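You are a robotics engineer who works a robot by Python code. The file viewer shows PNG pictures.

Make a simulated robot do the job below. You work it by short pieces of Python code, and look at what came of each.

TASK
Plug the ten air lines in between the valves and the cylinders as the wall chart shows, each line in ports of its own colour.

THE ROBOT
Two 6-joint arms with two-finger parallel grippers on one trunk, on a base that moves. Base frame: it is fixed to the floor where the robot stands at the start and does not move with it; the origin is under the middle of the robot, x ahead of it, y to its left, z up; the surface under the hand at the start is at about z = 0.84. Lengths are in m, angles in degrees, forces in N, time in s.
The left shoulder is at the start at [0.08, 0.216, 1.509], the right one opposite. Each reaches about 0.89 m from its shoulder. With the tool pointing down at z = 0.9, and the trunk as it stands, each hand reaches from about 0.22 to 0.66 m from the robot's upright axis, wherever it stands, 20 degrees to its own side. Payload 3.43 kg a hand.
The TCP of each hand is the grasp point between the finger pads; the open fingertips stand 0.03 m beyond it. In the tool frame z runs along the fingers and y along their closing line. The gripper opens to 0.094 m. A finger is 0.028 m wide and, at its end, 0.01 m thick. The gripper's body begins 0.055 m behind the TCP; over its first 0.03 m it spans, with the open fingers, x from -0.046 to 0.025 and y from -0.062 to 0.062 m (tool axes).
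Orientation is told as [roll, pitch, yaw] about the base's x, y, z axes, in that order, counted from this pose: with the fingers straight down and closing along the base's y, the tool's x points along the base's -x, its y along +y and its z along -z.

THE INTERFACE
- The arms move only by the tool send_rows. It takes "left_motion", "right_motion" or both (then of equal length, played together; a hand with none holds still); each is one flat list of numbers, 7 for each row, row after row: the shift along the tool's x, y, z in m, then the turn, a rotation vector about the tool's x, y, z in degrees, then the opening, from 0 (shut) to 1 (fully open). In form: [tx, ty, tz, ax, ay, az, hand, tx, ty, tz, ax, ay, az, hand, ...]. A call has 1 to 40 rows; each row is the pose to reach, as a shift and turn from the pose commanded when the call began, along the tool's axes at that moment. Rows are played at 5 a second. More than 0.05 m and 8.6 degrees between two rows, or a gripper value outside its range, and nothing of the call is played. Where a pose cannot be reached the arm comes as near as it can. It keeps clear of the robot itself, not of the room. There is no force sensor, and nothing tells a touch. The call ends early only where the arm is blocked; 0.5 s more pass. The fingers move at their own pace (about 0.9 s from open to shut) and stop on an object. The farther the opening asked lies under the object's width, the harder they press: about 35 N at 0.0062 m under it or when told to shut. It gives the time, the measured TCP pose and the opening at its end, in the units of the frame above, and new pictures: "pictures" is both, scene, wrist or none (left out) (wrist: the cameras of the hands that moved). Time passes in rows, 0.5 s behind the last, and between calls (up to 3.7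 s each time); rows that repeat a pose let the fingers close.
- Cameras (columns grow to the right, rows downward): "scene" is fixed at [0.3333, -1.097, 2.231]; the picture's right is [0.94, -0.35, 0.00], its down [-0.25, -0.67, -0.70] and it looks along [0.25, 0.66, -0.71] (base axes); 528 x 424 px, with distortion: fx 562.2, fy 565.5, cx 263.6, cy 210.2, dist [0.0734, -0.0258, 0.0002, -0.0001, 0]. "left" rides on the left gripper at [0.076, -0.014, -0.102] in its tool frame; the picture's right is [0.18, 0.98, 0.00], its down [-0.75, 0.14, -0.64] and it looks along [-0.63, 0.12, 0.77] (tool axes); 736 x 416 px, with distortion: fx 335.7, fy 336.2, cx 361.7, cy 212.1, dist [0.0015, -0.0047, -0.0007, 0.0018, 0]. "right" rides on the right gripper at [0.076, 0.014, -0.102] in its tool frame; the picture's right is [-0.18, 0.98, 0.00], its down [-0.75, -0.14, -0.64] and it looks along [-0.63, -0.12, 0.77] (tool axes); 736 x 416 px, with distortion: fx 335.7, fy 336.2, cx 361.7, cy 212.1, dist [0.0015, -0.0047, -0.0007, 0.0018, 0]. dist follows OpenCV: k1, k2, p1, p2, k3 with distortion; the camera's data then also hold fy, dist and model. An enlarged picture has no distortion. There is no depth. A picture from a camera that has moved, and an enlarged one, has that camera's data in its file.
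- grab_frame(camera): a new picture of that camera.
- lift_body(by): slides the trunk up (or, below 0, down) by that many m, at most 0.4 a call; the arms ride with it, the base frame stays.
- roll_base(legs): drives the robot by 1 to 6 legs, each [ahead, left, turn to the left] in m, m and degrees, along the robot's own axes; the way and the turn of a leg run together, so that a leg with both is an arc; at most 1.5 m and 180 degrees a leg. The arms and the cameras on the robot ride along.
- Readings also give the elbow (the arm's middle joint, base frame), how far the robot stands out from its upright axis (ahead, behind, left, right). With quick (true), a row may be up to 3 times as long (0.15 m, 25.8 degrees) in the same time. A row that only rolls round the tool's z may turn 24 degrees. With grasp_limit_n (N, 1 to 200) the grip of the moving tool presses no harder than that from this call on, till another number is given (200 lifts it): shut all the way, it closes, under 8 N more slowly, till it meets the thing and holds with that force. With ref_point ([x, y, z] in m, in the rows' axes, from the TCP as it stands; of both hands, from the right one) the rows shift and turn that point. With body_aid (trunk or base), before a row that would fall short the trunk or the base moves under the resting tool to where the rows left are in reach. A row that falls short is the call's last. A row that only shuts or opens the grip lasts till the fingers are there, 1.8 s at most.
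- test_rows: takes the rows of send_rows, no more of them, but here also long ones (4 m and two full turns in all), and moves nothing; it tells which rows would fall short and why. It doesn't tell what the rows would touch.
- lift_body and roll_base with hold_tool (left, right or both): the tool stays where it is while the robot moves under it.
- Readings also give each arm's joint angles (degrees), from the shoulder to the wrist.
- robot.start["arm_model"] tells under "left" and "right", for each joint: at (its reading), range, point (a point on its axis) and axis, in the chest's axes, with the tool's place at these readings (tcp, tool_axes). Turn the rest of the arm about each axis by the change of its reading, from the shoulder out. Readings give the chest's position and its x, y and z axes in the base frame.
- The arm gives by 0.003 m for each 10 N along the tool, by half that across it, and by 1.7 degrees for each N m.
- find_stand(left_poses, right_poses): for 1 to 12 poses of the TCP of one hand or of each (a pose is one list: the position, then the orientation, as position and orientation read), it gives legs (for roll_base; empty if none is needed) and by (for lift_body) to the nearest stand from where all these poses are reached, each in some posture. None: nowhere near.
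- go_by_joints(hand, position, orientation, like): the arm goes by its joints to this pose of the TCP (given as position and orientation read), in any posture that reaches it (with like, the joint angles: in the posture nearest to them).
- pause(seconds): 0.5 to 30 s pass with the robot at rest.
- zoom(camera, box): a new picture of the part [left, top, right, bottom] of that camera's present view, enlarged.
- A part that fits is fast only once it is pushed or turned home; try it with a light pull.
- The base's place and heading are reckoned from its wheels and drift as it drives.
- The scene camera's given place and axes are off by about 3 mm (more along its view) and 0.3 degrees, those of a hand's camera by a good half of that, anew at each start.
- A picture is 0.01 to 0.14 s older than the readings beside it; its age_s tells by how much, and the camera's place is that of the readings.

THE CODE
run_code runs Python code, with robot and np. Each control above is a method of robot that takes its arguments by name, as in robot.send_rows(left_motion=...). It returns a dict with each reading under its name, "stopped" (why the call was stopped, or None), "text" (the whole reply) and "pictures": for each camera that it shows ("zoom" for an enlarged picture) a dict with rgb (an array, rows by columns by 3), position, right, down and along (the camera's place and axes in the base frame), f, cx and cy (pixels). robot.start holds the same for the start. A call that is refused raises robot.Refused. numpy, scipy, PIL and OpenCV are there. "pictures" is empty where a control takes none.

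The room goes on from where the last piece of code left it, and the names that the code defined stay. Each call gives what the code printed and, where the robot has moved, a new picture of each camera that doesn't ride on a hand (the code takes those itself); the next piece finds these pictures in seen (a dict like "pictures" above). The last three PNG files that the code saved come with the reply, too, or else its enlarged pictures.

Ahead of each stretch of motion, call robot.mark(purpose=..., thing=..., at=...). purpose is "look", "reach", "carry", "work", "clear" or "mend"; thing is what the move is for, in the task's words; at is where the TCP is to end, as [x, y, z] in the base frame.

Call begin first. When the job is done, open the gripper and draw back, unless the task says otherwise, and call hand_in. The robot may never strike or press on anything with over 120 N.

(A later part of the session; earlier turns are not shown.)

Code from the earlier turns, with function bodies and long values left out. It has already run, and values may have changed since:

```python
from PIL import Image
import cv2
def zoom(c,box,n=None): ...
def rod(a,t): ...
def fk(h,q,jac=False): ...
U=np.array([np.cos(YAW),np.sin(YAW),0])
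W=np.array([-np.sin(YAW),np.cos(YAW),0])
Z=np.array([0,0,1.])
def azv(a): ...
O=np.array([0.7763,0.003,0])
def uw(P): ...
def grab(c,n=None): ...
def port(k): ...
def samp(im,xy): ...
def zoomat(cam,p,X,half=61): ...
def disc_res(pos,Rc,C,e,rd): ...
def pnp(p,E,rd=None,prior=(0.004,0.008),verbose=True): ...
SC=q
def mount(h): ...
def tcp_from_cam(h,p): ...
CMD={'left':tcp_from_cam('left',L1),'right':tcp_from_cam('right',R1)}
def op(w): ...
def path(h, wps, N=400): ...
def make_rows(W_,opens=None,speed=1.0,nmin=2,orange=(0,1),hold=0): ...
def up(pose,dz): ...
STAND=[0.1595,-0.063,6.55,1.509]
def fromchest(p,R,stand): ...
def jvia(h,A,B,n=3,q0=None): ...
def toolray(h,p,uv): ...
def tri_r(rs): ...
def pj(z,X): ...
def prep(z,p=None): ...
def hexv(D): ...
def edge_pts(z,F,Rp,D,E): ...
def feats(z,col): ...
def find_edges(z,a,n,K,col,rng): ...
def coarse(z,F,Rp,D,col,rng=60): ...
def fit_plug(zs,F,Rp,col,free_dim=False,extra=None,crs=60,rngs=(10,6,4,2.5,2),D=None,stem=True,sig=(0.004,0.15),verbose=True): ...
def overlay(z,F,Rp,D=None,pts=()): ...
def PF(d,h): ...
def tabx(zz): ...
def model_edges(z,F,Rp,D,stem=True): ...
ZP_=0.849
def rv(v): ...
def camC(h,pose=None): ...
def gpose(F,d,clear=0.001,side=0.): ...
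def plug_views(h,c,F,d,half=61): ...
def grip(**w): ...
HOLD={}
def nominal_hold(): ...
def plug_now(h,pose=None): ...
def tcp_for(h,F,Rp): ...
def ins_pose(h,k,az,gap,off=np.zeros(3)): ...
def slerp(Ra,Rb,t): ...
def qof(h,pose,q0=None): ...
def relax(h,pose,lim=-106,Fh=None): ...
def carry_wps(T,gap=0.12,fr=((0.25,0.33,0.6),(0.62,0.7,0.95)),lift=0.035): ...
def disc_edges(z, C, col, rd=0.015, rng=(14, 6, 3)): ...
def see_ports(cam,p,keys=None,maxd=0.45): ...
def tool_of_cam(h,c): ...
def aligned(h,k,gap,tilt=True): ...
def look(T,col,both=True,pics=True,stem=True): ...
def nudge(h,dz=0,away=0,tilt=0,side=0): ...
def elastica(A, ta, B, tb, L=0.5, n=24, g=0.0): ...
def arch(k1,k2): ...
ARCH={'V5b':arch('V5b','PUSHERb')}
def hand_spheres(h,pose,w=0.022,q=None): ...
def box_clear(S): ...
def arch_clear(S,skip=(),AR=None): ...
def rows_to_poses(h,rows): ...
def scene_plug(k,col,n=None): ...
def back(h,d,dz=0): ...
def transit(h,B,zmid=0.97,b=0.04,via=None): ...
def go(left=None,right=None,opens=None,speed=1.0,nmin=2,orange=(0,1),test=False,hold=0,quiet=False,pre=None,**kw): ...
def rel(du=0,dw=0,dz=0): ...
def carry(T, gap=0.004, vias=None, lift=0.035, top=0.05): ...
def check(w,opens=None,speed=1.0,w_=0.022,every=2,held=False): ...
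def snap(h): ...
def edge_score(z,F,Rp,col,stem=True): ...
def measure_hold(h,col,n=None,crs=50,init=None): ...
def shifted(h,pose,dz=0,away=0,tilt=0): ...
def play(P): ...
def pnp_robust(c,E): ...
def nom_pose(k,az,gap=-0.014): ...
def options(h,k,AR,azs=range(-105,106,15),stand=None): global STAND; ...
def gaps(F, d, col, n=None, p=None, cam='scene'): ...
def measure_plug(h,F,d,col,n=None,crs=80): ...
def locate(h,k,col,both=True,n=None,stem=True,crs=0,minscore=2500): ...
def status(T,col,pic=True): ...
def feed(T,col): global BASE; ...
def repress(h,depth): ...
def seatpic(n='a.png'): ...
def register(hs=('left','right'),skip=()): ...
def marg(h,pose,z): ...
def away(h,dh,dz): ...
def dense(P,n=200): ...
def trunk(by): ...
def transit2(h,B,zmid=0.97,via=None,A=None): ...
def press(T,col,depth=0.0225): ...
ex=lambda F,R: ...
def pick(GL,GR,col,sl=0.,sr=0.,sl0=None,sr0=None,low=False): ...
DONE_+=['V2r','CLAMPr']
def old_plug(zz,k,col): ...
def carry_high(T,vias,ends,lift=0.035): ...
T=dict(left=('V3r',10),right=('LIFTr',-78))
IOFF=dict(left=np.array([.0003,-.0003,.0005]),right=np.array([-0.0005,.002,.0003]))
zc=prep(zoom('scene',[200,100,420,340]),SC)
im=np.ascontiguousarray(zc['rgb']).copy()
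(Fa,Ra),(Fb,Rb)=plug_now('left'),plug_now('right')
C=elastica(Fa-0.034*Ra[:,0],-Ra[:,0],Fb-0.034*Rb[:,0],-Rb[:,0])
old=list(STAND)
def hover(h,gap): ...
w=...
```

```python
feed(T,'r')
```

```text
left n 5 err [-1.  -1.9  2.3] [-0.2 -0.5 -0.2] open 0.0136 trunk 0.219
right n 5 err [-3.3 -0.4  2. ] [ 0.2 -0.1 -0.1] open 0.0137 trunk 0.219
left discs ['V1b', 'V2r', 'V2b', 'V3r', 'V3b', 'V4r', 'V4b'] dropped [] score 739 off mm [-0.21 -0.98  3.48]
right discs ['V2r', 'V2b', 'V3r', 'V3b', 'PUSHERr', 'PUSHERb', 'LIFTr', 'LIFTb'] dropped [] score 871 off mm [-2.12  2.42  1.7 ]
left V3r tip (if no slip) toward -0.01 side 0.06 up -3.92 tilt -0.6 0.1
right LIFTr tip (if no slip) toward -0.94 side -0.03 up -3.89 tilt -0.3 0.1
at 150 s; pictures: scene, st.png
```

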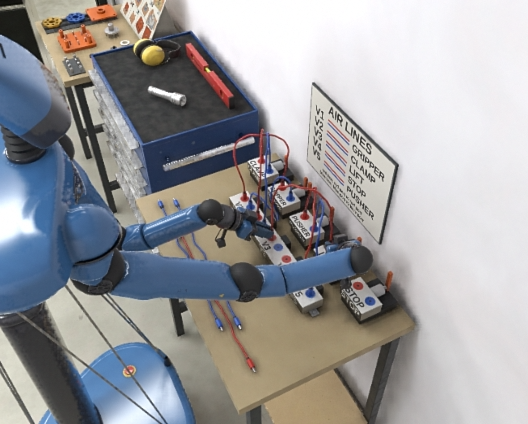

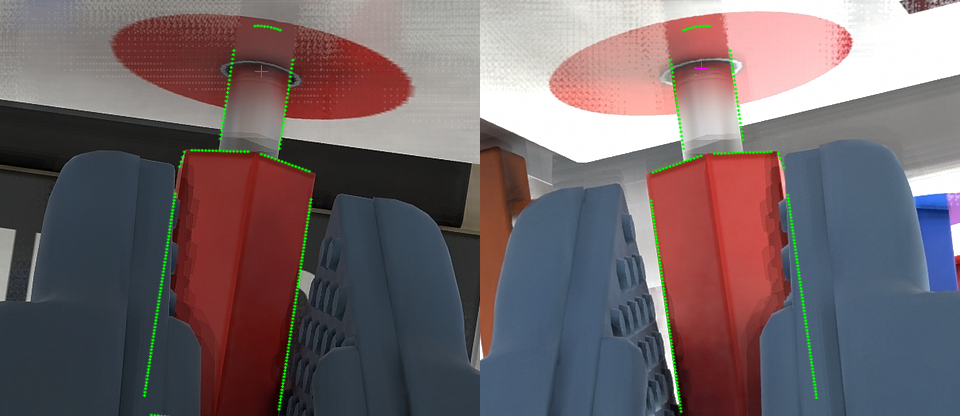

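```python
BASE['right']=shifted('right',BASE['right'],0,-0.0005,0)
press(T,'r')
GL=scene_plug('L8','b');GR=scene_plug('R8','b')
Image.fromarray(np.hstack([gaps(GL[0],W,'b'),gaps(GR[0],-W,'b')])).save('a.png')
```

```text
left err [-1.1 -1.5 -1.7] open 0.0136 None
right err [-1.4  0.9 -3.8] open 0.0137 None
left discs ['V1b', 'V2r', 'V2b', 'V3r', 'V3b', 'V4r', 'V4b'] dropped [] score 703 off mm [ 0.44 -1.08 -0.37]
right discs ['V2r', 'V2b', 'V3r', 'V3b', 'V4r', 'PUSHERb', 'LIFTr', 'LIFTb'] dropped [] score 767 off mm [-1.68  3.21 -2.1 ]
left V3r tip (if no slip) toward 0.10 side 0.08 up -13.95 tilt -0.1 0.1
right LIFTr tip (if no slip) toward -0.60 side -0.09 up -13.83 tilt 0.1 -0.3
fit n [25] of [73] rms 0.37 
L8 [0.4775 0.3448 0.849 ] [-0.2586  0.3732  0.849 ] 0.09172372627996794
fit n [55] of [87] rms 0.27 
R8 [ 0.5246 -0.2166  0.849 ] [-0.2748 -0.19    0.849 ] -0.03161433965215041
  s -0.016 hose centres (mm along u): []
  s -0.023 hose centres (mm along u): []
  s -0.03 hose centres (mm along u): []
  s -0.016 hose centres (mm along u): [29.0]
  s -0.023 hose centres (mm along u): [29.4]
  s -0.03 hose centres (mm along u): [29.3]
at 152 s; pictures: scene, st.png, a.png
```

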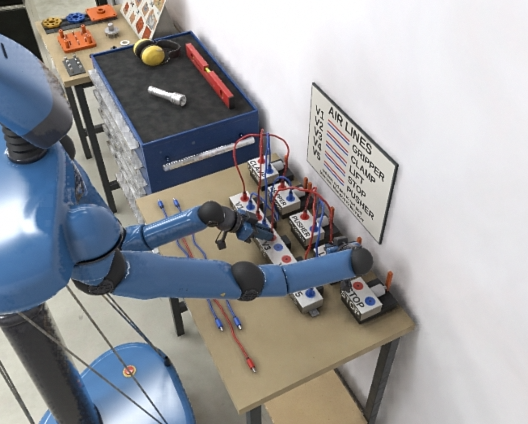

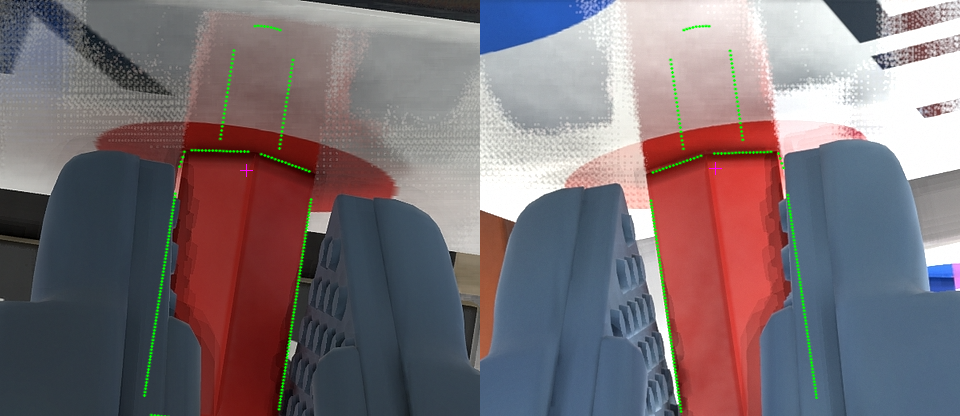

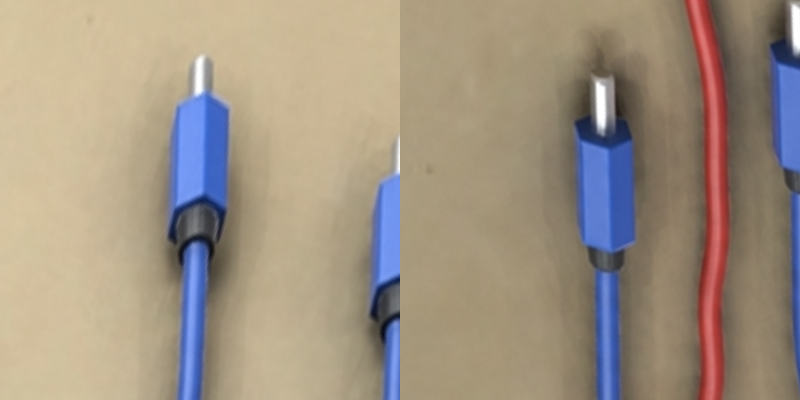

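```python
DONE_+=['V3r','LIFTr'];ARCH['V3r']=arch('V3r','LIFTr')
POFF=dict(left=np.array([0.001,0.0,-0.0003]),right=np.array([0.001,-0.001,0.0008]))
def dirv(a,s): return s*W*np.cos(a)+U*np.sin(a)
GL=(O+rel(-0.259,0.3705,ZP_)+POFF['left'],dirv(0.04,1));GR=(GR[0]+POFF['right'],dirv(-0.02,-1))
w=dict(left=[away('left',0.025,0.018),away('left',0.07,0.03)],right=[away('right',0.025,0.018),away('right',0.075,0.03)])
check(w,every=1)
robot.mark(purpose='reach',thing='blue air line for V3 to LIFT',at=[float(x) for x in gpose(*GL)[0]])
r=go(**w,pre=dict(left=0.021,right=0.021),speed=0.7)
def check_trunk(by,wd=0.021):
    old=list(STAND)
    for f in (0,0.25,0.5,0.75,1):
        STAND[3]=old[3]+by*f;s=''
        for h in CMD:
            S,q,m=hand_spheres(h,up(CMD[h],by*f),wd);a=arch_clear(S);s+=' | m%d box %d arch %d %s'%(m,box_clear(S)*1e3,a[0]*1e3,a[1])
        print(round(by*f,3),s)
    STAND[:]=old
check_trunk(0.18)
```

```text
0 | l m 34 box  22 arch  19 V3r | r m 24 box  22 arch  20 V3r | hands 197
 1 | l m 28 box  34 arch  45 V3r | r m 21 box  33 arch  26 V5b | hands 237
 2 | l m 24 box  48 arch  65 V2b | r m 19 box  37 arch  42 V5b | hands 261
left n 5 err [-0.3 -0.8  1.3] [-0.4 -0.2 -0.2] open 0.0204 trunk 0.219
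right n 5 err [-1.3  0.2 -0.4] [ 0.1 -0.1  0.2] open 0.0207 trunk 0.219
0.0  | m24 box 48 arch 65 V2b | m19 box 37 arch 42 V5b
0.045  | m24 box 87 arch 68 V2b | m19 box 72 arch 49 V5b
0.09  | m24 box 130 arch 74 V3r | m19 box 72 arch 49 V5b
0.135  | m24 box 174 arch 82 V3r | m19 box 72 arch 47 V5b
0.18  | m24 box 219 arch 96 V3r | m19 box 72 arch 56 V5b
at 154 s; pictures: scene
```

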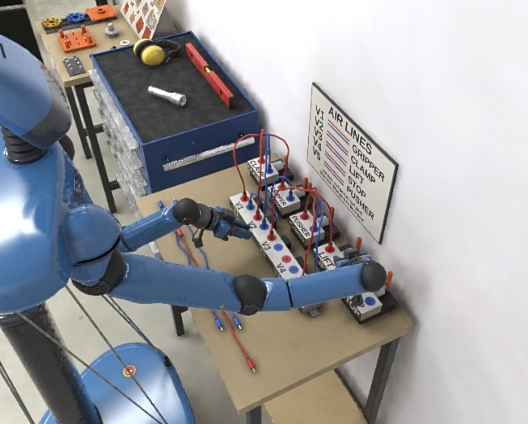

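```python
trunk(0.18)
print(uw(CMD['left'][0]),uw(CMD['right'][0]))
def transit3(h,B,vias,A=None):
    first=[] if A is None else [A];A=A or CMD[h];B1=relax(h,up(B,0.03),-109);qa=qof(h,A)[0];qb=qof(h,B1,qa)[0];w=first
    for (u,w_,z),t in vias:
        R=fromchest(*fk(h,qa+(qb-qa)*t),STAND)[1];w.append(relax(h,(O+rel(u,w_,z),R),-106))
    return w+[B1,B]
w=dict(left=transit3('left',gpose(*GL,0.018),[((-0.18,0.14,1.06),0.33),((-0.24,0.27,0.99),0.7)]),right=transit3('right',gpose(*GR,0.018,-0.001),[((0.0,-0.33,1.1),0.25),((-0.18,-0.27,1.0),0.65)]))
check(w)
go(**w,speed=0.95,test=True)
```

```text
left err [ 1.1 -1.  -0.2]
right err [ 0.2  0.2 -2.3]
None [-0.801, 0.039]
[-0.0947  0.042   1.1207] [ 0.1056 -0.227   1.1512]
 0 | l m 23 box 216 arch 103 V3r | r m 18 box  80 arch  61 V5b | hands 267
 2 | l m 21 box 207 arch 115 V2b | r m 15 box 101 arch  73 V5b | hands 282
 4 | l m 20 box 200 arch 128 V2b | r m 13 box 129 arch  89 V5b | hands 301
 6 | l m 18 box 195 arch 136 V1r | r m 10 box 163 arch 102 V5b | hands 309
 8 | l m 18 box 175 arch 136 V1r | r m  7 box 174 arch 105 V5b | hands 313
10 | l m 18 box 155 arch 147 V1r | r m  4 box 166 arch 104 V5b | hands 317
12 | l m 20 box 135 arch 168 V1r | r m  5 box 144 arch 126 V5b | hands 320
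14 | l m 24 box 113 arch 171 V1r | r m  8 box 127 arch 145 V5b | hands 308
16 | l m 23 box  96 arch 169 V1r | r m 10 box 104 arch 171 V5b | hands 264
18 | l m 21 box  81 arch 167 V1r | r m  8 box  85 arch 201 V5r | hands 201
20 | l m 22 box  63 arch 168 V1r | r m  5 box  64 arch 219 V5r | hands 161
22 | l m 25 box  37 arch 174 V1r | r m  5 box  37 arch 217 V5r | hands 144
23 | l m 27 box  21 arch 177 V1r | r m  5 box  22 arch 211 V5r | hands 141
rows 25 every row is in reach
at 156 s; pictures: scene
```

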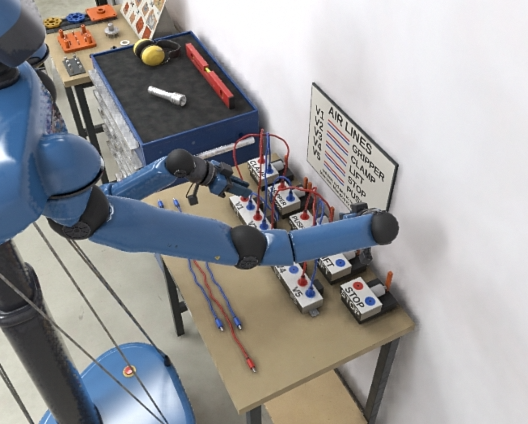

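```python
r=go(**w,speed=0.95)
print(GL[0],GR[0])
GL=measure_plug('left',*GL,'b','left.png');GR=measure_plug('right',*GR,'b','right.png')
zc=prep(zoom('scene',[250,160,390,320]),SC);im=np.ascontiguousarray(zc['rgb']).copy()
for k,c in (('V5b',(0,255,0)),('V5r',(255,255,0)),('V3r',(0,255,255))):
    for p in pj(zc,ARCH[k]): cv2.circle(im,(int(p[0]),int(p[1])),1,c,-1)
Image.fromarray(im).resize((792,637)).save('c.png')
```

```text
left n 25 err [-1.  -2.6  1.7] [ 0.1  0.2 -0.1] open 0.0204 trunk 0.039
right n 25 err [-2.4 -1.7 -0.4] [-0.1  0.1  0.1] open 0.0207 trunk 0.039
[0.4784 0.3421 0.8487] [ 0.5256 -0.2176  0.8498]
fit n [178, 148] of [251, 284] rms 0.23 
left plug [0.4788 0.3428 0.8468] d [-0.0871  0.9962  0.0094] h [ 0.0188 -0.0078  0.9998]
fit n [233, 156] of [254, 288] rms 0.39 
right plug [ 0.5267 -0.2161  0.8499] d [ 0.0751 -0.9971  0.0152] h [-0.0582  0.0108  0.9982]
at 162 s; pictures: scene, left.png, right.png, c.png
```

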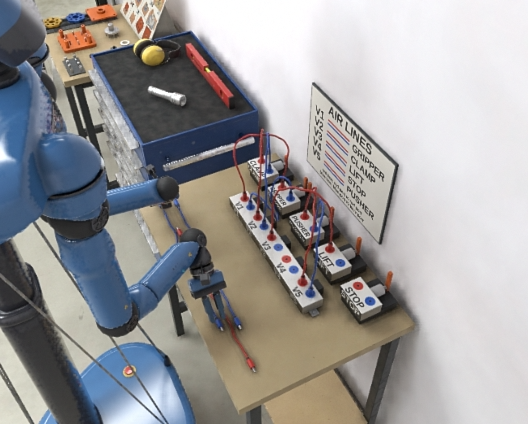

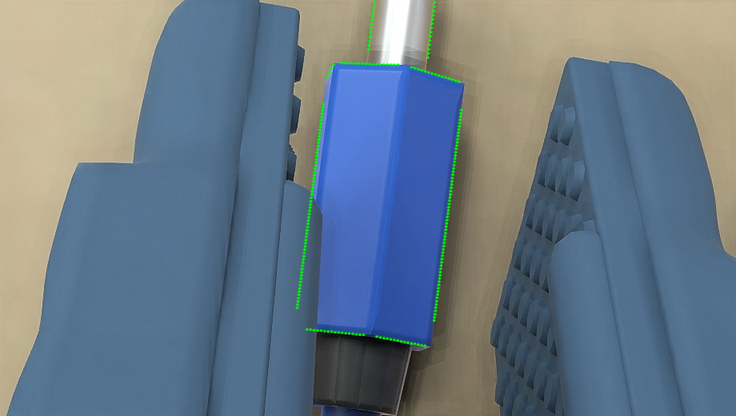

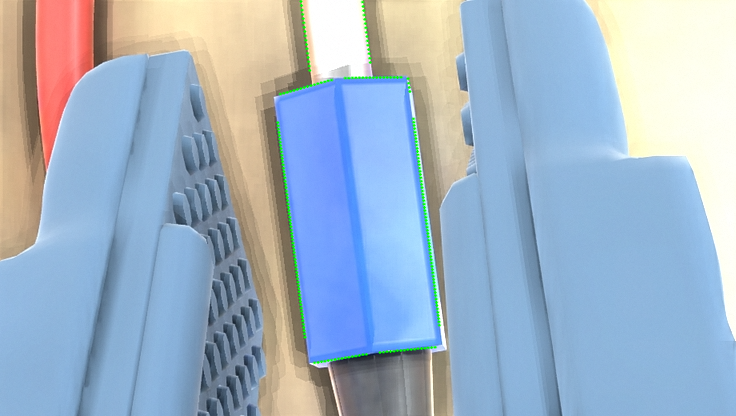

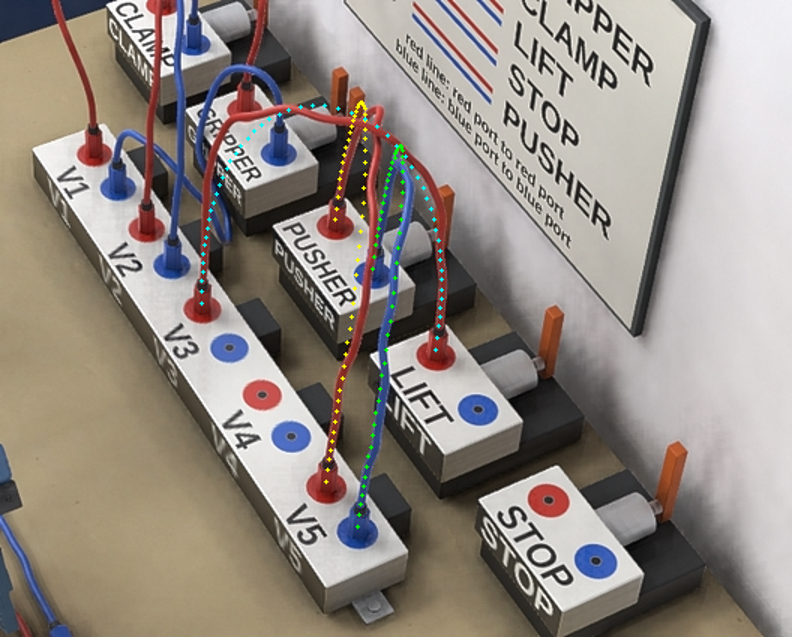

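```python
GL=(GL[0]+0.0007*Z,GL[1])
pick(GL,GR,'b',0,-0.0005)
T=dict(left=('V3b',8),right=('LIFTb',-68))
IOFF=dict(left=np.array([.0002,-.001,.0015]),right=np.array([-0.0018,.002,.0003]))
vias=dict(left=[((-0.24,0.245,0.95),0.48),((-0.185,0.08,1.01),0.85),((-0.1,0.0,1.05),1.0)],
          right=[((-0.225,-0.26,0.95),0.48),((-0.125,-0.335,1.01),0.85),((0.03,-0.33,1.07),1.0)])
w=carry_high(T,vias,dict(left=0.16*Z+0.015*azv(8),right=0.16*Z+0.02*azv(-68)))
check(w,held=True,speed=0.95)
go(**w,speed=0.95,test=True)
```

```text
left open 0.0136 err [-1.  -4.   0.7] None
fit n [144, 118] of [279, 315] rms 0.25 
left held: offset s,h,side mm [0.28 1.69 0.32] theta 50.56 yaw 0.38 roll 1.71
right open 0.0135 err [-3.6 -0.5 -0.4] None
fit n [151, 137] of [279, 318] rms 0.26 
right held: offset s,h,side mm [-0.08  1.46  0.06] theta 50.93 yaw 0.6 roll 1.22
 0 | l m 27 box  15 arch 175 V1r | r m  7 box  18 arch 215 V5r | hands 139 | span 487 hose 256 V1r
 2 | l m 22 box  40 arch 169 V1r | r m  6 box  43 arch 222 V5r | hands 142 | span 476 hose 254 V1r
 4 | l m 21 box  56 arch 167 V1r | r m  6 box  58 arch 219 V5r | hands 156 | span 468 hose 245 V1r
 6 | l m 22 box  68 arch 172 V1r | r m  8 box  70 arch 212 V5r | hands 186 | span 463 hose 233 V1r
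 8 | l m 26 box  78 arch 181 V1r | r m 10 box  78 arch 205 V5r | hands 230 | span 459 hose 219 V1r
10 | l m 25 box  87 arch 193 V1r | r m 11 box  85 arch 196 V5b | hands 277 | span 457 hose 209 V1r
12 | l m 22 box  98 arch 204 V1r | r m  9 box  96 arch 192 V5b | hands 293 | span 452 hose 203 V1r
14 | l m 20 box 111 arch 196 V1r | r m  7 box 110 arch 198 V5b | hands 291 | span 442 hose 200 V1r
16 | l m 19 box 126 arch 192 V1r | r m  7 box 124 arch 189 V5b | hands 277 | span 430 hose 197 V5b
18 | l m 19 box 143 arch 192 V2b | r m  8 box 141 arch 179 V5b | hands 266 | span 413 hose 186 V5b
20 | l m 21 box 160 arch 173 V2b | r m  8 box 162 arch 156 V5b | hands 262 | span 390 hose 164 V5b
22 | l m 23 box 174 arch 141 V3r | r m  8 box 172 arch 125 V5b | hands 263 | span 369 hose 137 V5b
24 | l m 28 box 168 arch 107 V3r | r m 11 box 157 arch 117 V5b | hands 264 | span 357 hose 117 V3r
26 | l m 33 box 161 arch  78 V3r | r m 16 box 138 arch 109 V5b | hands 260 | span 334 hose 88 V3r
28 | l m 38 box 158 arch  53 V3r | r m 21 box 107 arch  85 V5b | hands 240 | span 292 hose 63 V3r
30 | l m 42 box 158 arch  35 V3r | r m 25 box  86 arch  64 V5b | hands 218 | span 249 hose 43 V3r
31 | l m 43 box 158 arch  27 V3r | r m 26 box  79 arch  58 V5b | hands 203 | span 231 hose 34 V3r
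rows 32 every row is in reach
at 164 s; pictures: scene, left.png, right.png
```

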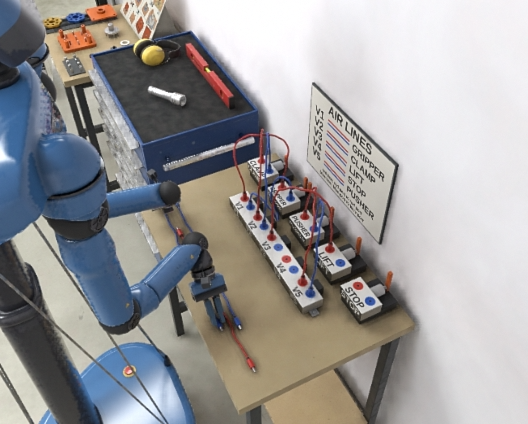

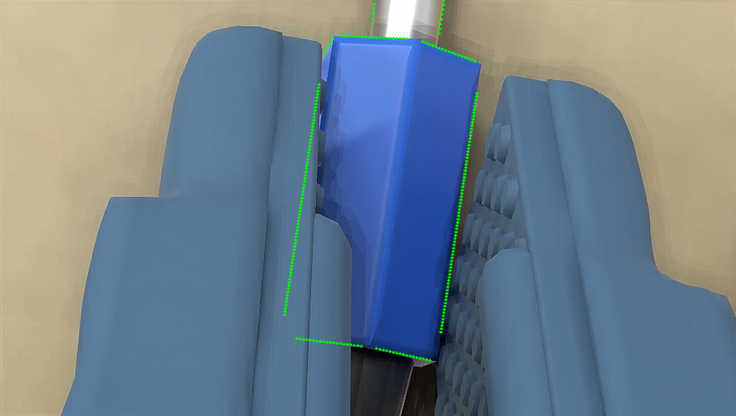

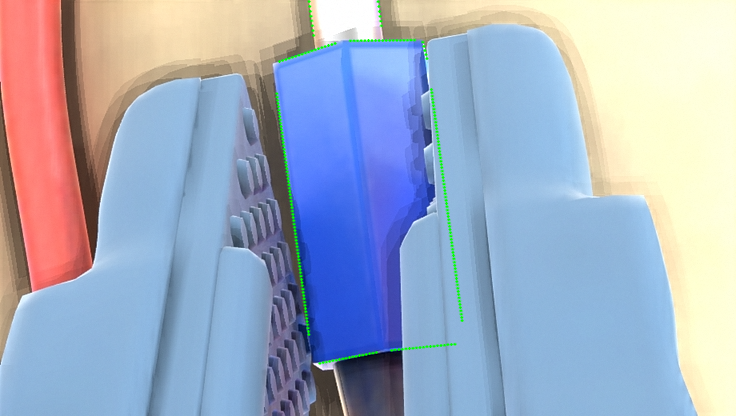

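```python
robot.mark(purpose='carry',thing='blue air line from V3 to LIFT',at=[float(x) for x in nom_pose('V3b',8,0.004)[0]])
r=go(**w,speed=0.95)
def hosepic(box,n='c.png'):
    zc=prep(zoom('scene',box),SC);im=np.ascontiguousarray(zc['rgb']).copy()
    (Fa,Ra),(Fb,Rb)=plug_now('left'),plug_now('right');C=elastica(Fa-0.034*Ra[:,0],-Ra[:,0],Fb-0.034*Rb[:,0],-Rb[:,0])
    for p in pj(zc,C): cv2.circle(im,(int(p[0]),int(p[1])),1,(0,255,0),-1)
    Image.fromarray(im).save(n)
hosepic([200,100,420,340]);grab('left','a.png');grab('right','b.png')
check_trunk(-0.14,0.0135)
```

```text
left n 32 err [ 1.5 -1.4 -0.7] [-0.1 -0.   0. ] open 0.0136 trunk 0.039
right n 32 err [-2.  -0.  -1.4] [-0.  -0.1 -0.1] open 0.0135 trunk 0.039
-0.0  | m43 box 177 arch 27 V3r | m26 box 79 arch 58 V5b
-0.035  | m43 box 142 arch 23 V3r | m26 box 79 arch 55 V5b
-0.07  | m43 box 107 arch 23 V3r | m26 box 79 arch 49 V5b
-0.105  | m43 box 72 arch 24 V3r | m26 box 73 arch 39 V5b
-0.14  | m43 box 37 arch 25 V3r | m26 box 38 arch 35 V5b
at 171 s; pictures: scene, c.png, a.png, b.png
```

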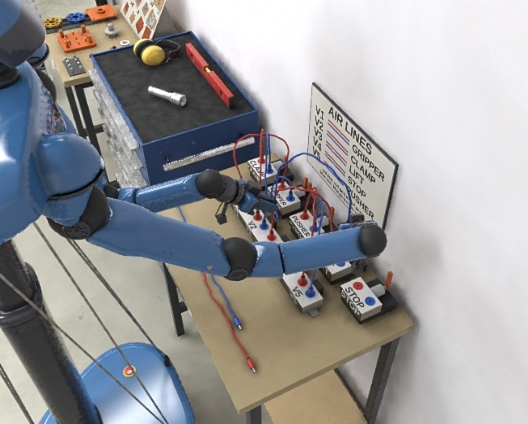

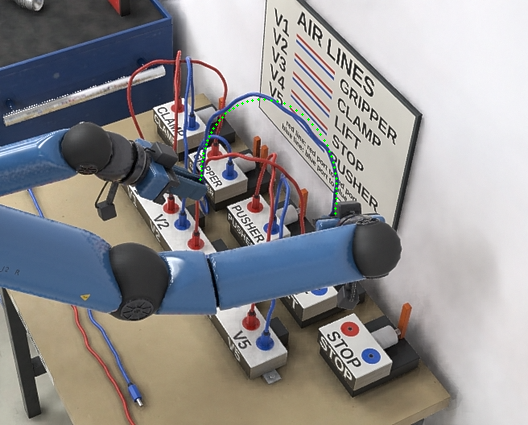

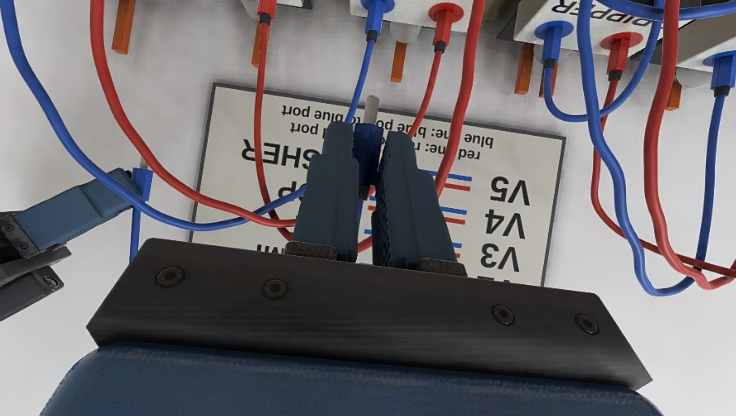

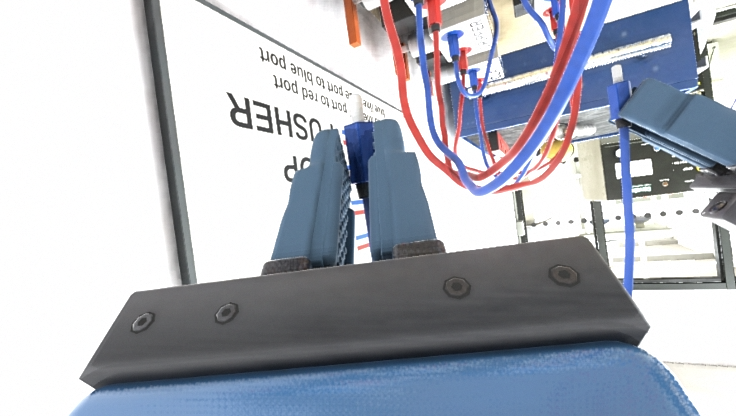

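```python
trunk(-0.14)
w=dict(left=[up(hover('left',0.004),0.007),hover('left',0.004)],right=[up(hover('right',0.004),0.007),hover('right',0.004)])
r=go(**w,speed=0.45,nmin=3)
OFF={h:IOFF[h].copy() for h in T}
look(T,'b')
zoom('scene',[220,130,420,340],'c.png');
```

```text
left err [ 0.5 -0.4 -0.2]
right err [-1.7 -0.8 -0.8]
None [-0.661, 0.179]
left n 3 err [ 2.  -1.9  0.2] [-0.1 -0.   0. ] open 0.0136 trunk 0.179
right n 3 err [-2.7 -0.9  1. ] [-0.1 -0.1 -0.2] open 0.0135 trunk 0.179
left discs ['V2r', 'V2b', 'V3r', 'V3b', 'V4r', 'V4b', 'V5r'] dropped [] score 693 off mm [ 1.84 -0.95  1.04]
right discs ['V2b', 'V3r', 'V3b', 'V4r', 'PUSHERr', 'PUSHERb', 'LIFTr', 'LIFTb'] dropped [] score 823 off mm [-2.98  1.29  1.05]
   side view: depth shift 0.6 mm, tilt -1, score 6528
left V3b tip-port mm: toward hand -1.68 (own cam -0.99, earlier grip -1.33) side -0.15 up 3.40 tilt toward hand -0.3 side -0.1
   hold s,h,side [0.25 1.49 0.46] theta 49.9
   side view: depth shift -0.0 mm, tilt 1, score 5496
right LIFTb tip-port mm: toward hand 0.36 (own cam -0.15, earlier grip 0.98) side -0.57 up 4.69 tilt toward hand -0.6 side 0.6
   hold s,h,side [ 0.    0.99 -0.07] theta 50.3
at 175 s; pictures: scene, left.png, right.png, c.png
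```

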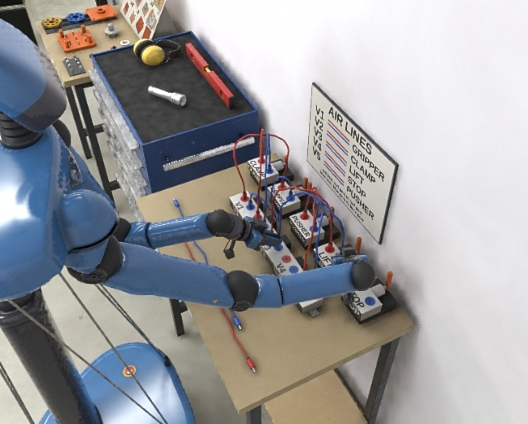

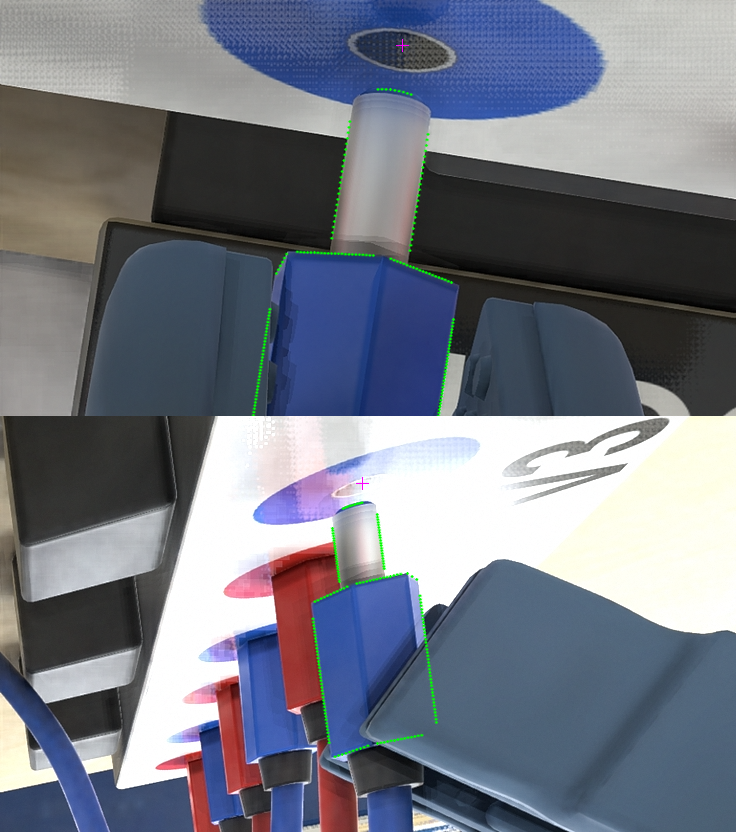

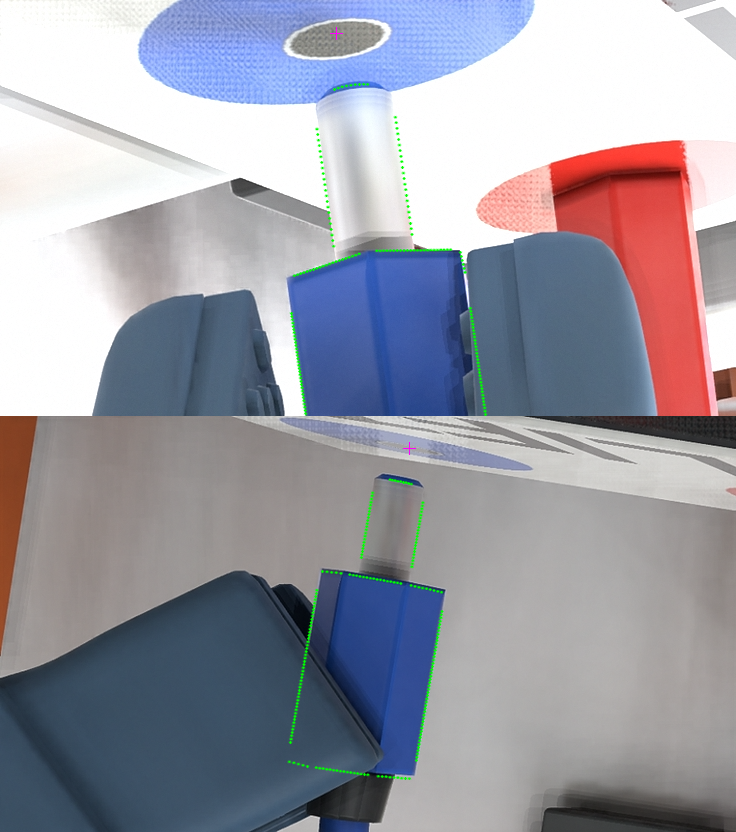

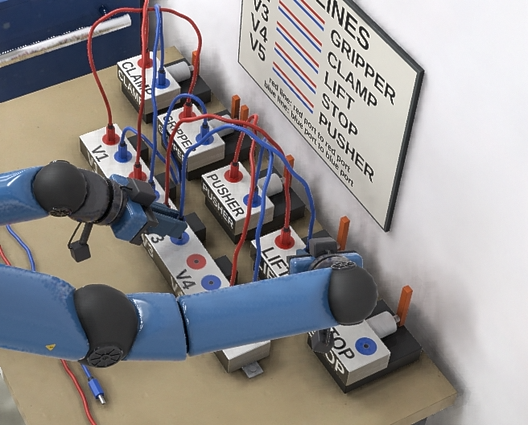

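```python
feed(T,'b')
```

```text
left n 5 err [ 0.5 -1.9  2.8] [-0.1 -0.4 -0.1] open 0.0136 trunk 0.179
right n 5 err [-2.6 -0.6  1.9] [ 0.2 -0.2 -0. ] open 0.0135 trunk 0.179
left discs ['V2r', 'V2b', 'V3r', 'V3b', 'V4r', 'V4b', 'V5r'] dropped [] score 741 off mm [ 2.36 -0.77  3.44]
right discs ['V2b', 'V3r', 'V3b', 'V4r', 'PUSHERr', 'PUSHERb', 'LIFTr', 'LIFTb'] dropped [] score 718 off mm [-2.56  1.8   2.48]
left V3b tip (if no slip) toward -0.82 side -0.21 up -2.93 tilt -0.4 -0.1
right LIFTb tip (if no slip) toward -0.88 side 0.22 up -3.91 tilt -0.4 -0.0
at 177 s; pictures: scene, st.png
```

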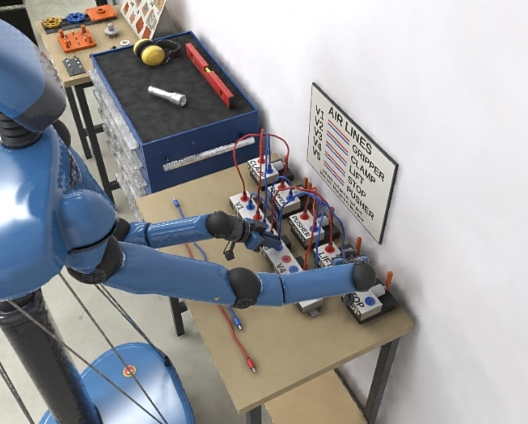

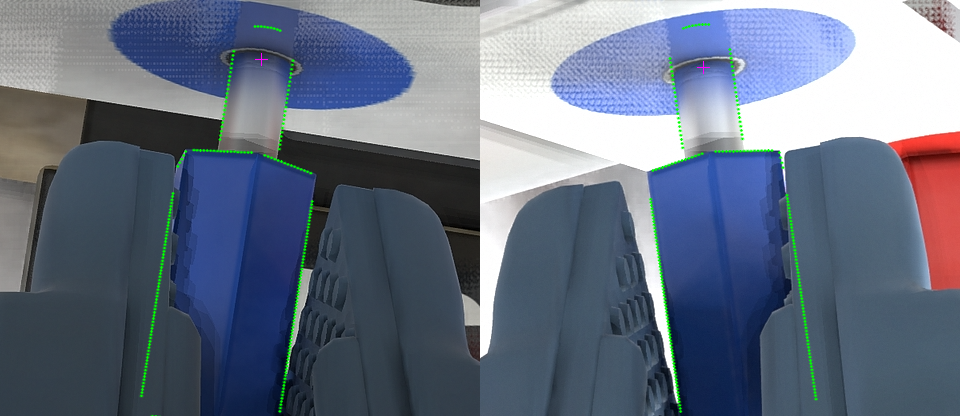

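```python
BASE['right']=shifted('right',BASE['right'],0,-0.0005,0);BASE['left']=shifted('left',BASE['left'],-0.0005,-0.0005,0)
press(T,'b')
GL=scene_plug('L7','r');GR=scene_plug('R7','r')
Image.fromarray(np.hstack([gaps(GL[0],W,'r'),gaps(GR[0],-W,'r')])).save('a.png')
```

```text
left err [ 1.  -1.3 -2.1] open 0.0136 None
right err [-2.8  0.6 -1.6] open 0.0135 None
left discs ['V2r', 'V2b', 'V3r', 'V3b', 'V4r', 'V4b', 'V5r'] dropped [] score 684 off mm [ 2.86 -0.72 -1.  ]
right discs ['V2b', 'V3r', 'V3b', 'V4r', 'V4b', 'PUSHERb', 'LIFTb', 'STOPr'] dropped [] score 615 off mm [-2.45  2.34 -1.38]
left V3b tip (if no slip) toward -0.21 side -0.22 up -13.96 tilt -0.1 -0.0
right LIFTb tip (if no slip) toward -0.34 side 0.06 up -13.84 tilt -0.1 -0.1
fit n [11] of [77] rms 0.27 
L7 [0.5046 0.1909 0.849 ] [-0.2489  0.2172  0.849 ] -0.01887684556140598
fit n [83] of [93] rms 0.27 
R7 [ 0.5679 -0.3674  0.849 ] [-0.2486 -0.3447  0.849 ] 0.004429534331408878
  s -0.016 hose centres (mm along u): []
  s -0.023 hose centres (mm along u): []
  s -0.03 hose centres (mm along u): []
  s -0.016 hose centres (mm along u): []
  s -0.023 hose centres (mm along u): []
  s -0.03 hose centres (mm along u): []
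at 178 s; pictures: scene, st.png, a.png
```

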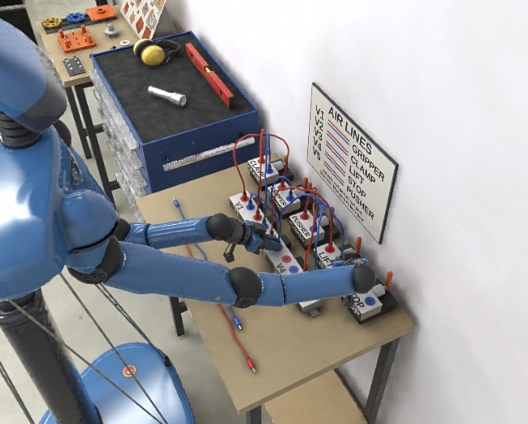

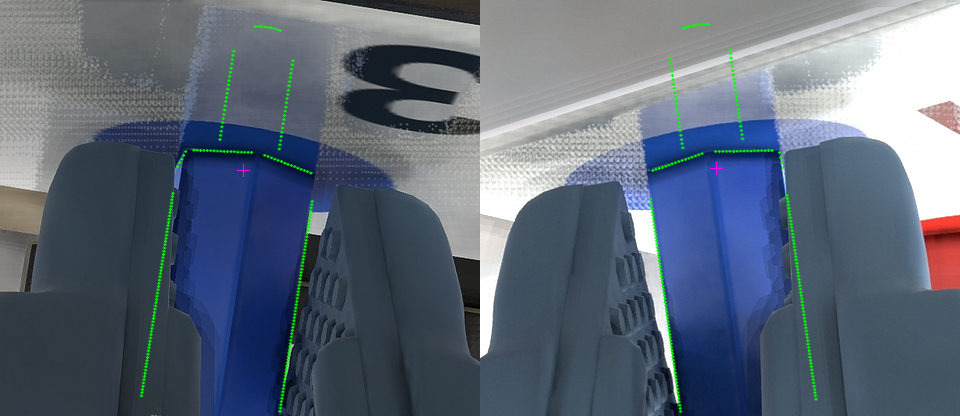

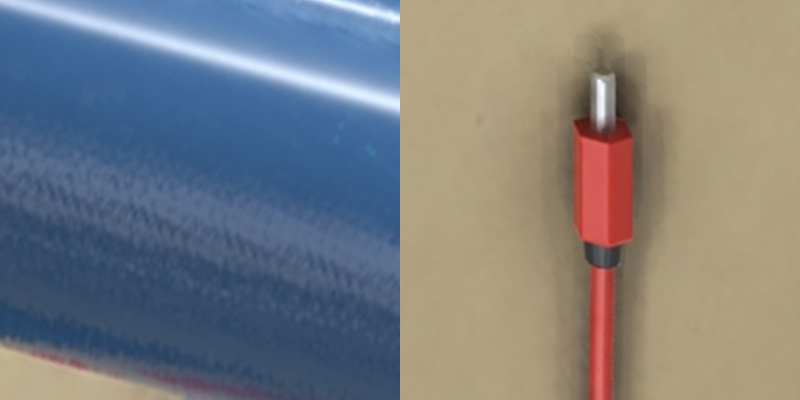

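```python
DONE_+=['V3b','LIFTb'];ARCH['V3b']=arch('V3b','LIFTb')
POFF=dict(left=np.array([0.0005,0.0,-0.001]),right=np.array([0.002,0.0,0.0005]))
GL=(O+rel(-0.2492,0.2159,ZP_)+POFF['left'],W.copy());GR=(GR[0]+POFF['right'],-W)
print([marg('right',nom_pose('STOPb',az,g),1.44) for az in (-25,-30,-35) for g in (-0.023,)],marg('right',nom_pose('STOPr',-40,-0.023),1.44))
w=dict(left=[away('left',0.025,0.018),away('left',0.07,0.03)],right=[away('right',0.025,0.018),away('right',0.06,0.03)])
robot.mark(purpose='reach',thing='red air line for V4 to STOP',at=[float(x) for x in gpose(*GL)[0]])
r=go(**w,pre=dict(left=0.021,right=0.021),speed=0.7)
check_trunk(0.11)
trunk(0.11)
print(uw(CMD['left'][0]),uw(CMD['right'][0]))
w=dict(left=transit3('left',gpose(*GL,0.018),[((-0.17,0.06,1.01),0.33),((-0.23,0.14,0.965),0.7)]),right=transit3('right',gpose(*GR,0.018),[((0.0,-0.345,1.05),0.25),((-0.17,-0.345,0.98),0.65)]))
check(w)
go(**w,speed=0.95,test=True)
```

```text
[41, 34, 22] 31
left n 5 err [ 0.2 -0.   0.7] [-0.2  0.3 -0.3] open 0.0206 trunk 0.179
right n 5 err [-1.4  1.1  1.3] [-0.3  0.1  0.1] open 0.0207 trunk 0.179
0.0  | m34 box 49 arch 67 V3r | m23 box 36 arch 57 V3b
0.028  | m34 box 72 arch 67 V3r | m23 box 63 arch 57 V3b
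0.055  | m34 box 97 arch 69 V3r | m23 box 91 arch 59 V3b
0.083  | m34 box 124 arch 71 V3r | m23 box 91 arch 61 V3b
0.11  | m34 box 150 arch 74 V3r | m23 box 91 arch 65 V3b
left err [ 0.1 -1.1 -0.9]
right err [-1.8  0.1  0.4]
None [-0.771, 0.069]
[-0.0969 -0.0109  1.0504] [ 0.097  -0.2675  1.0804]
 0 | l m 33 box 149 arch  79 V3r | r m 22 box  96 arch  67 V5b | hands 231
 2 | l m 32 box 146 arch  94 V3r | r m 19 box 112 arch  73 V5b | hands 237
 4 | l m 30 box 145 arch 113 V3r | r m 15 box 132 arch  84 V5b | hands 241
 6 | l m 28 box 140 arch 133 V2b | r m 10 box 127 arch  98 V5b | hands 243
 8 | l m 24 box 125 arch 149 V2b | r m  6 box 133 arch 111 V5b | hands 241
10 | l m 19 box 112 arch 170 V2r | r m  4 box 144 arch 129 V5b | hands 238
12 | l m 14 box  98 arch 187 V2r | r m  5 box 123 arch 159 V5b | hands 234
14 | l m 11 box  84 arch 187 V1r | r m  9 box 101 arch 166 V5b | hands 221
16 | l m  9 box  73 arch 184 V1r | r m 12 box  85 arch 173 V5b | hands 199
18 | l m  7 box  62 arch 183 V1r | r m 14 box  70 arch 181 V5b | hands 167
20 | l m  5 box  48 arch 183 V1r | r m 15 box  50 arch 182 V5b | hands 146
22 | l m  5 box  20 arch 176 V2r | r m 19 box  22 arch 179 V5b | hands 140
rows 24 every row is in reach
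at 183 s; pictures: scene
```

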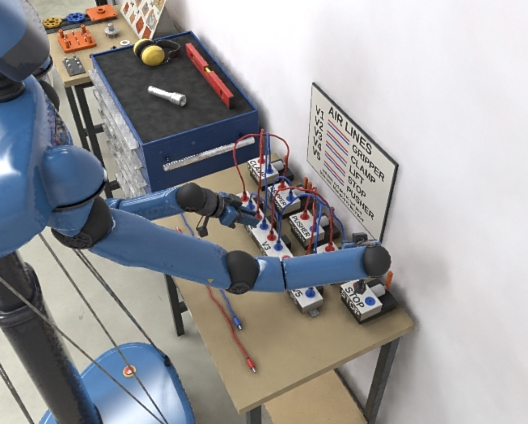

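```python
r=go(**w,speed=0.95)
print(GL[0],GR[0])
GL=measure_plug('left',*GL,'r','left.png');GR=measure_plug('right',*GR,'r','right.png')
zc=prep(zoom('scene',[250,160,390,320]),SC);im=np.ascontiguousarray(zc['rgb']).copy()
for k,c in (('V5b',(0,255,0)),('V5r',(255,255,0)),('V3b',(0,255,255))):
    for p in pj(zc,ARCH[k]): cv2.circle(im,(int(p[0]),int(p[1])),1,c,-1)
Image.fromarray(im).resize((792,637)).save('c.png')
```

```text
left n 24 err [-0.3 -2.3 -0.4] [ 0.1 -0.1 -0.1] open 0.0206 trunk 0.069
right n 24 err [-2.5 -1.4 -0.3] [ 0.  -0.4 -0. ] open 0.0207 trunk 0.069
[0.505  0.1896 0.848 ] [ 0.5699 -0.3674  0.8495]
fit n [185, 139] of [254, 287] rms 0.19 
left plug [0.5053 0.1894 0.8487] d [-0.1149  0.9934  0.0002] h [ 0.0013 -0.0001  1.    ]
fit n [171, 161] of [251, 286] rms 0.23 
right plug [ 0.5708 -0.3667  0.8495] d [ 0.1139 -0.9934  0.015 ] h [0.0058 0.0158 0.9999]
at 188 s; pictures: scene, left.png, right.png, c.png
```

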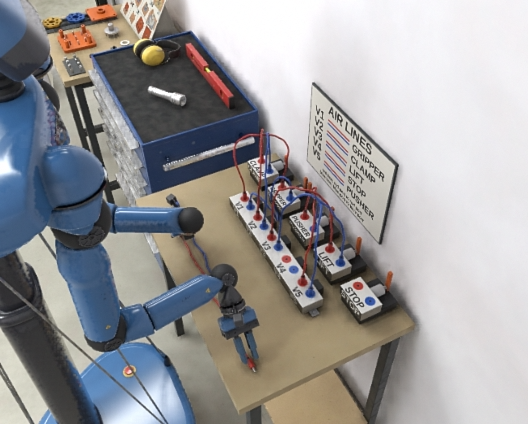

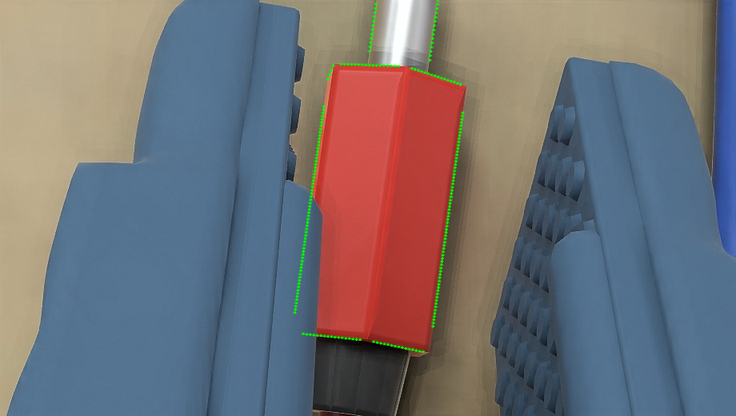

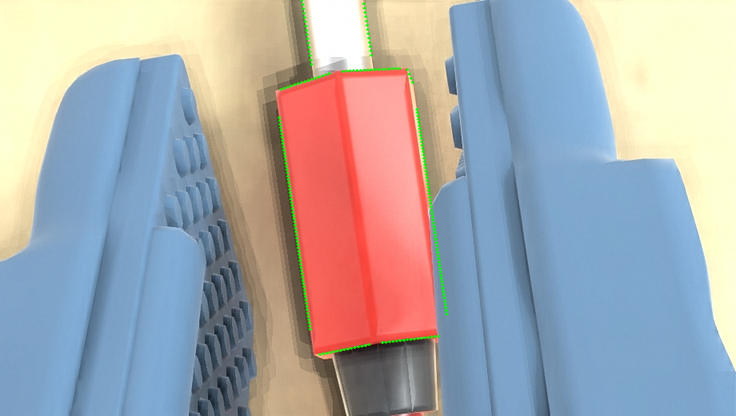

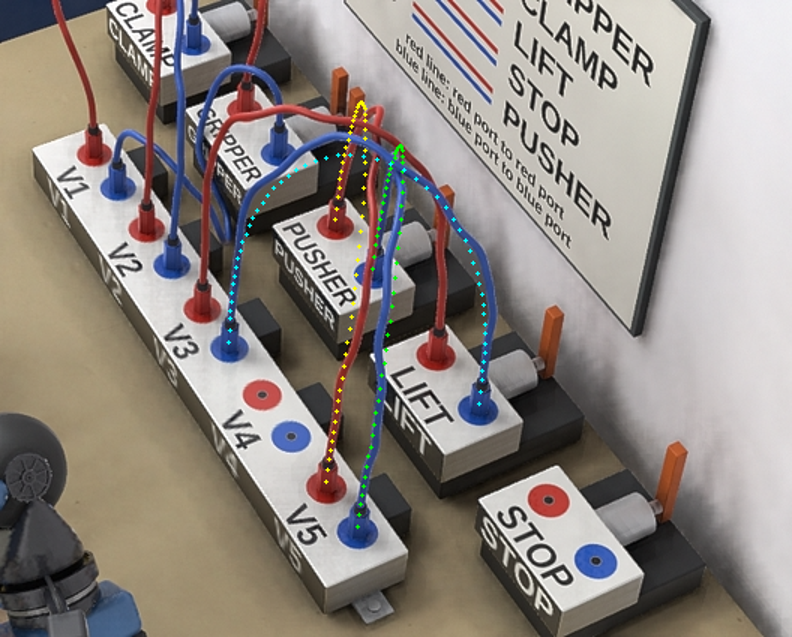

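```python
pick(GL,GR,'r',0,0)
T=dict(left=('V4r',5),right=('STOPr',-40))
IOFF=dict(left=np.array([.0012,-.001,.001]),right=np.array([-0.002,.0015,.0005]))
vias=dict(left=[((-0.235,0.155,0.95),0.48),((-0.18,0.035,1.0),0.85),((-0.09,-0.055,1.02),1.0),((-0.03,-0.075,0.97),1.0)],
          right=[((-0.21,-0.35,0.95),0.48),((-0.11,-0.375,1.0),0.85),((0.03,-0.35,1.035),1.0),((0.11,-0.295,1.0),1.0)])
w=carry(T,vias=vias);w['left'][0]=relax('left',w['left'][0],-107,HOLD['left'][0])
check(w,held=True,speed=0.95)
go(**w,speed=0.95,test=True)
```

```text
left open 0.0138 err [ 0.1 -1.6 -0.4] None
fit n [149, 106] of [279, 316] rms 0.22 
left held: offset s,h,side mm [-0.36  1.28  0.28] theta 50.55 yaw 0.39 roll 0.58
right open 0.0135 err [-2.3 -2.7  0.6] None
fit n [154, 128] of [278, 315] rms 0.23 
right held: offset s,h,side mm [-1.28  0.63  0.01] theta 51.35 yaw 0.41 roll 0.09
 0 | l m  7 box  13 arch 182 V2r | r m 19 box  13 arch 177 V5b | hands 138 | span 485 hose 240 V5b
 2 | l m  8 box  38 arch 192 V1r | r m 16 box  38 arch 180 V5b | hands 142 | span 476 hose 239 V5b
 4 | l m  9 box  54 arch 194 V1r | r m 14 box  55 arch 183 V5b | hands 157 | span 470 hose 237 V5b
 6 | l m 11 box  67 arch 196 V1r | r m 13 box  69 arch 188 V5b | hands 184 | span 464 hose 230 V5r
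 8 | l m 13 box  79 arch 201 V1r | r m 13 box  79 arch 198 V5b | hands 212 | span 460 hose 221 V5r
10 | l m 16 box  88 arch 208 V1r | r m 12 box  87 arch 212 V5b | hands 234 | span 456 hose 210 V3b
12 | l m 18 box  98 arch 214 V1r | r m  9 box  97 arch 224 V5b | hands 243 | span 451 hose 205 V3b
14 | l m 20 box 111 arch 214 V1r | r m  6 box 109 arch 218 V5b | hands 247 | span 442 hose 196 V5b
16 | l m 19 box 124 arch 202 V2b | r m  6 box 121 arch 207 V5b | hands 245 | span 428 hose 185 V5b
18 | l m 20 box 137 arch 186 V3r | r m  8 box 135 arch 191 V5b | hands 241 | span 410 hose 173 V5b
20 | l m 24 box 149 arch 158 V3r | r m 13 box 152 arch 169 V5b | hands 231 | span 383 hose 162 V5b
22 | l m 32 box 144 arch 113 V3b | r m 22 box 139 arch 137 V5b | hands 212 | span 339 hose 122 V3b
24 | l m 40 box 127 arch  77 V3b | r m 30 box 114 arch 117 V5b | hands 194 | span 306 hose 84 V3b
26 | l m 49 box  93 arch  49 V3b | r m 38 box  89 arch  99 V5b | hands 173 | span 272 hose 57 V3b
28 | l m 57 box  57 arch  32 V3b | r m 45 box  58 arch  72 V5b | hands 174 | span 252 hose 39 V3b
30 | l m 64 box  19 arch  29 V3b | r m 45 box  19 arch  60 V5b | hands 174 | span 244 hose 20 V5r
31 | l m 66 box   3 arch  30 V3b | r m 39 box   3 arch  58 V5b | hands 174 | span 244 hose 10 V5b
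rows 32 every row is in reach
at 190 s; pictures: scene, left.png, right.png
```

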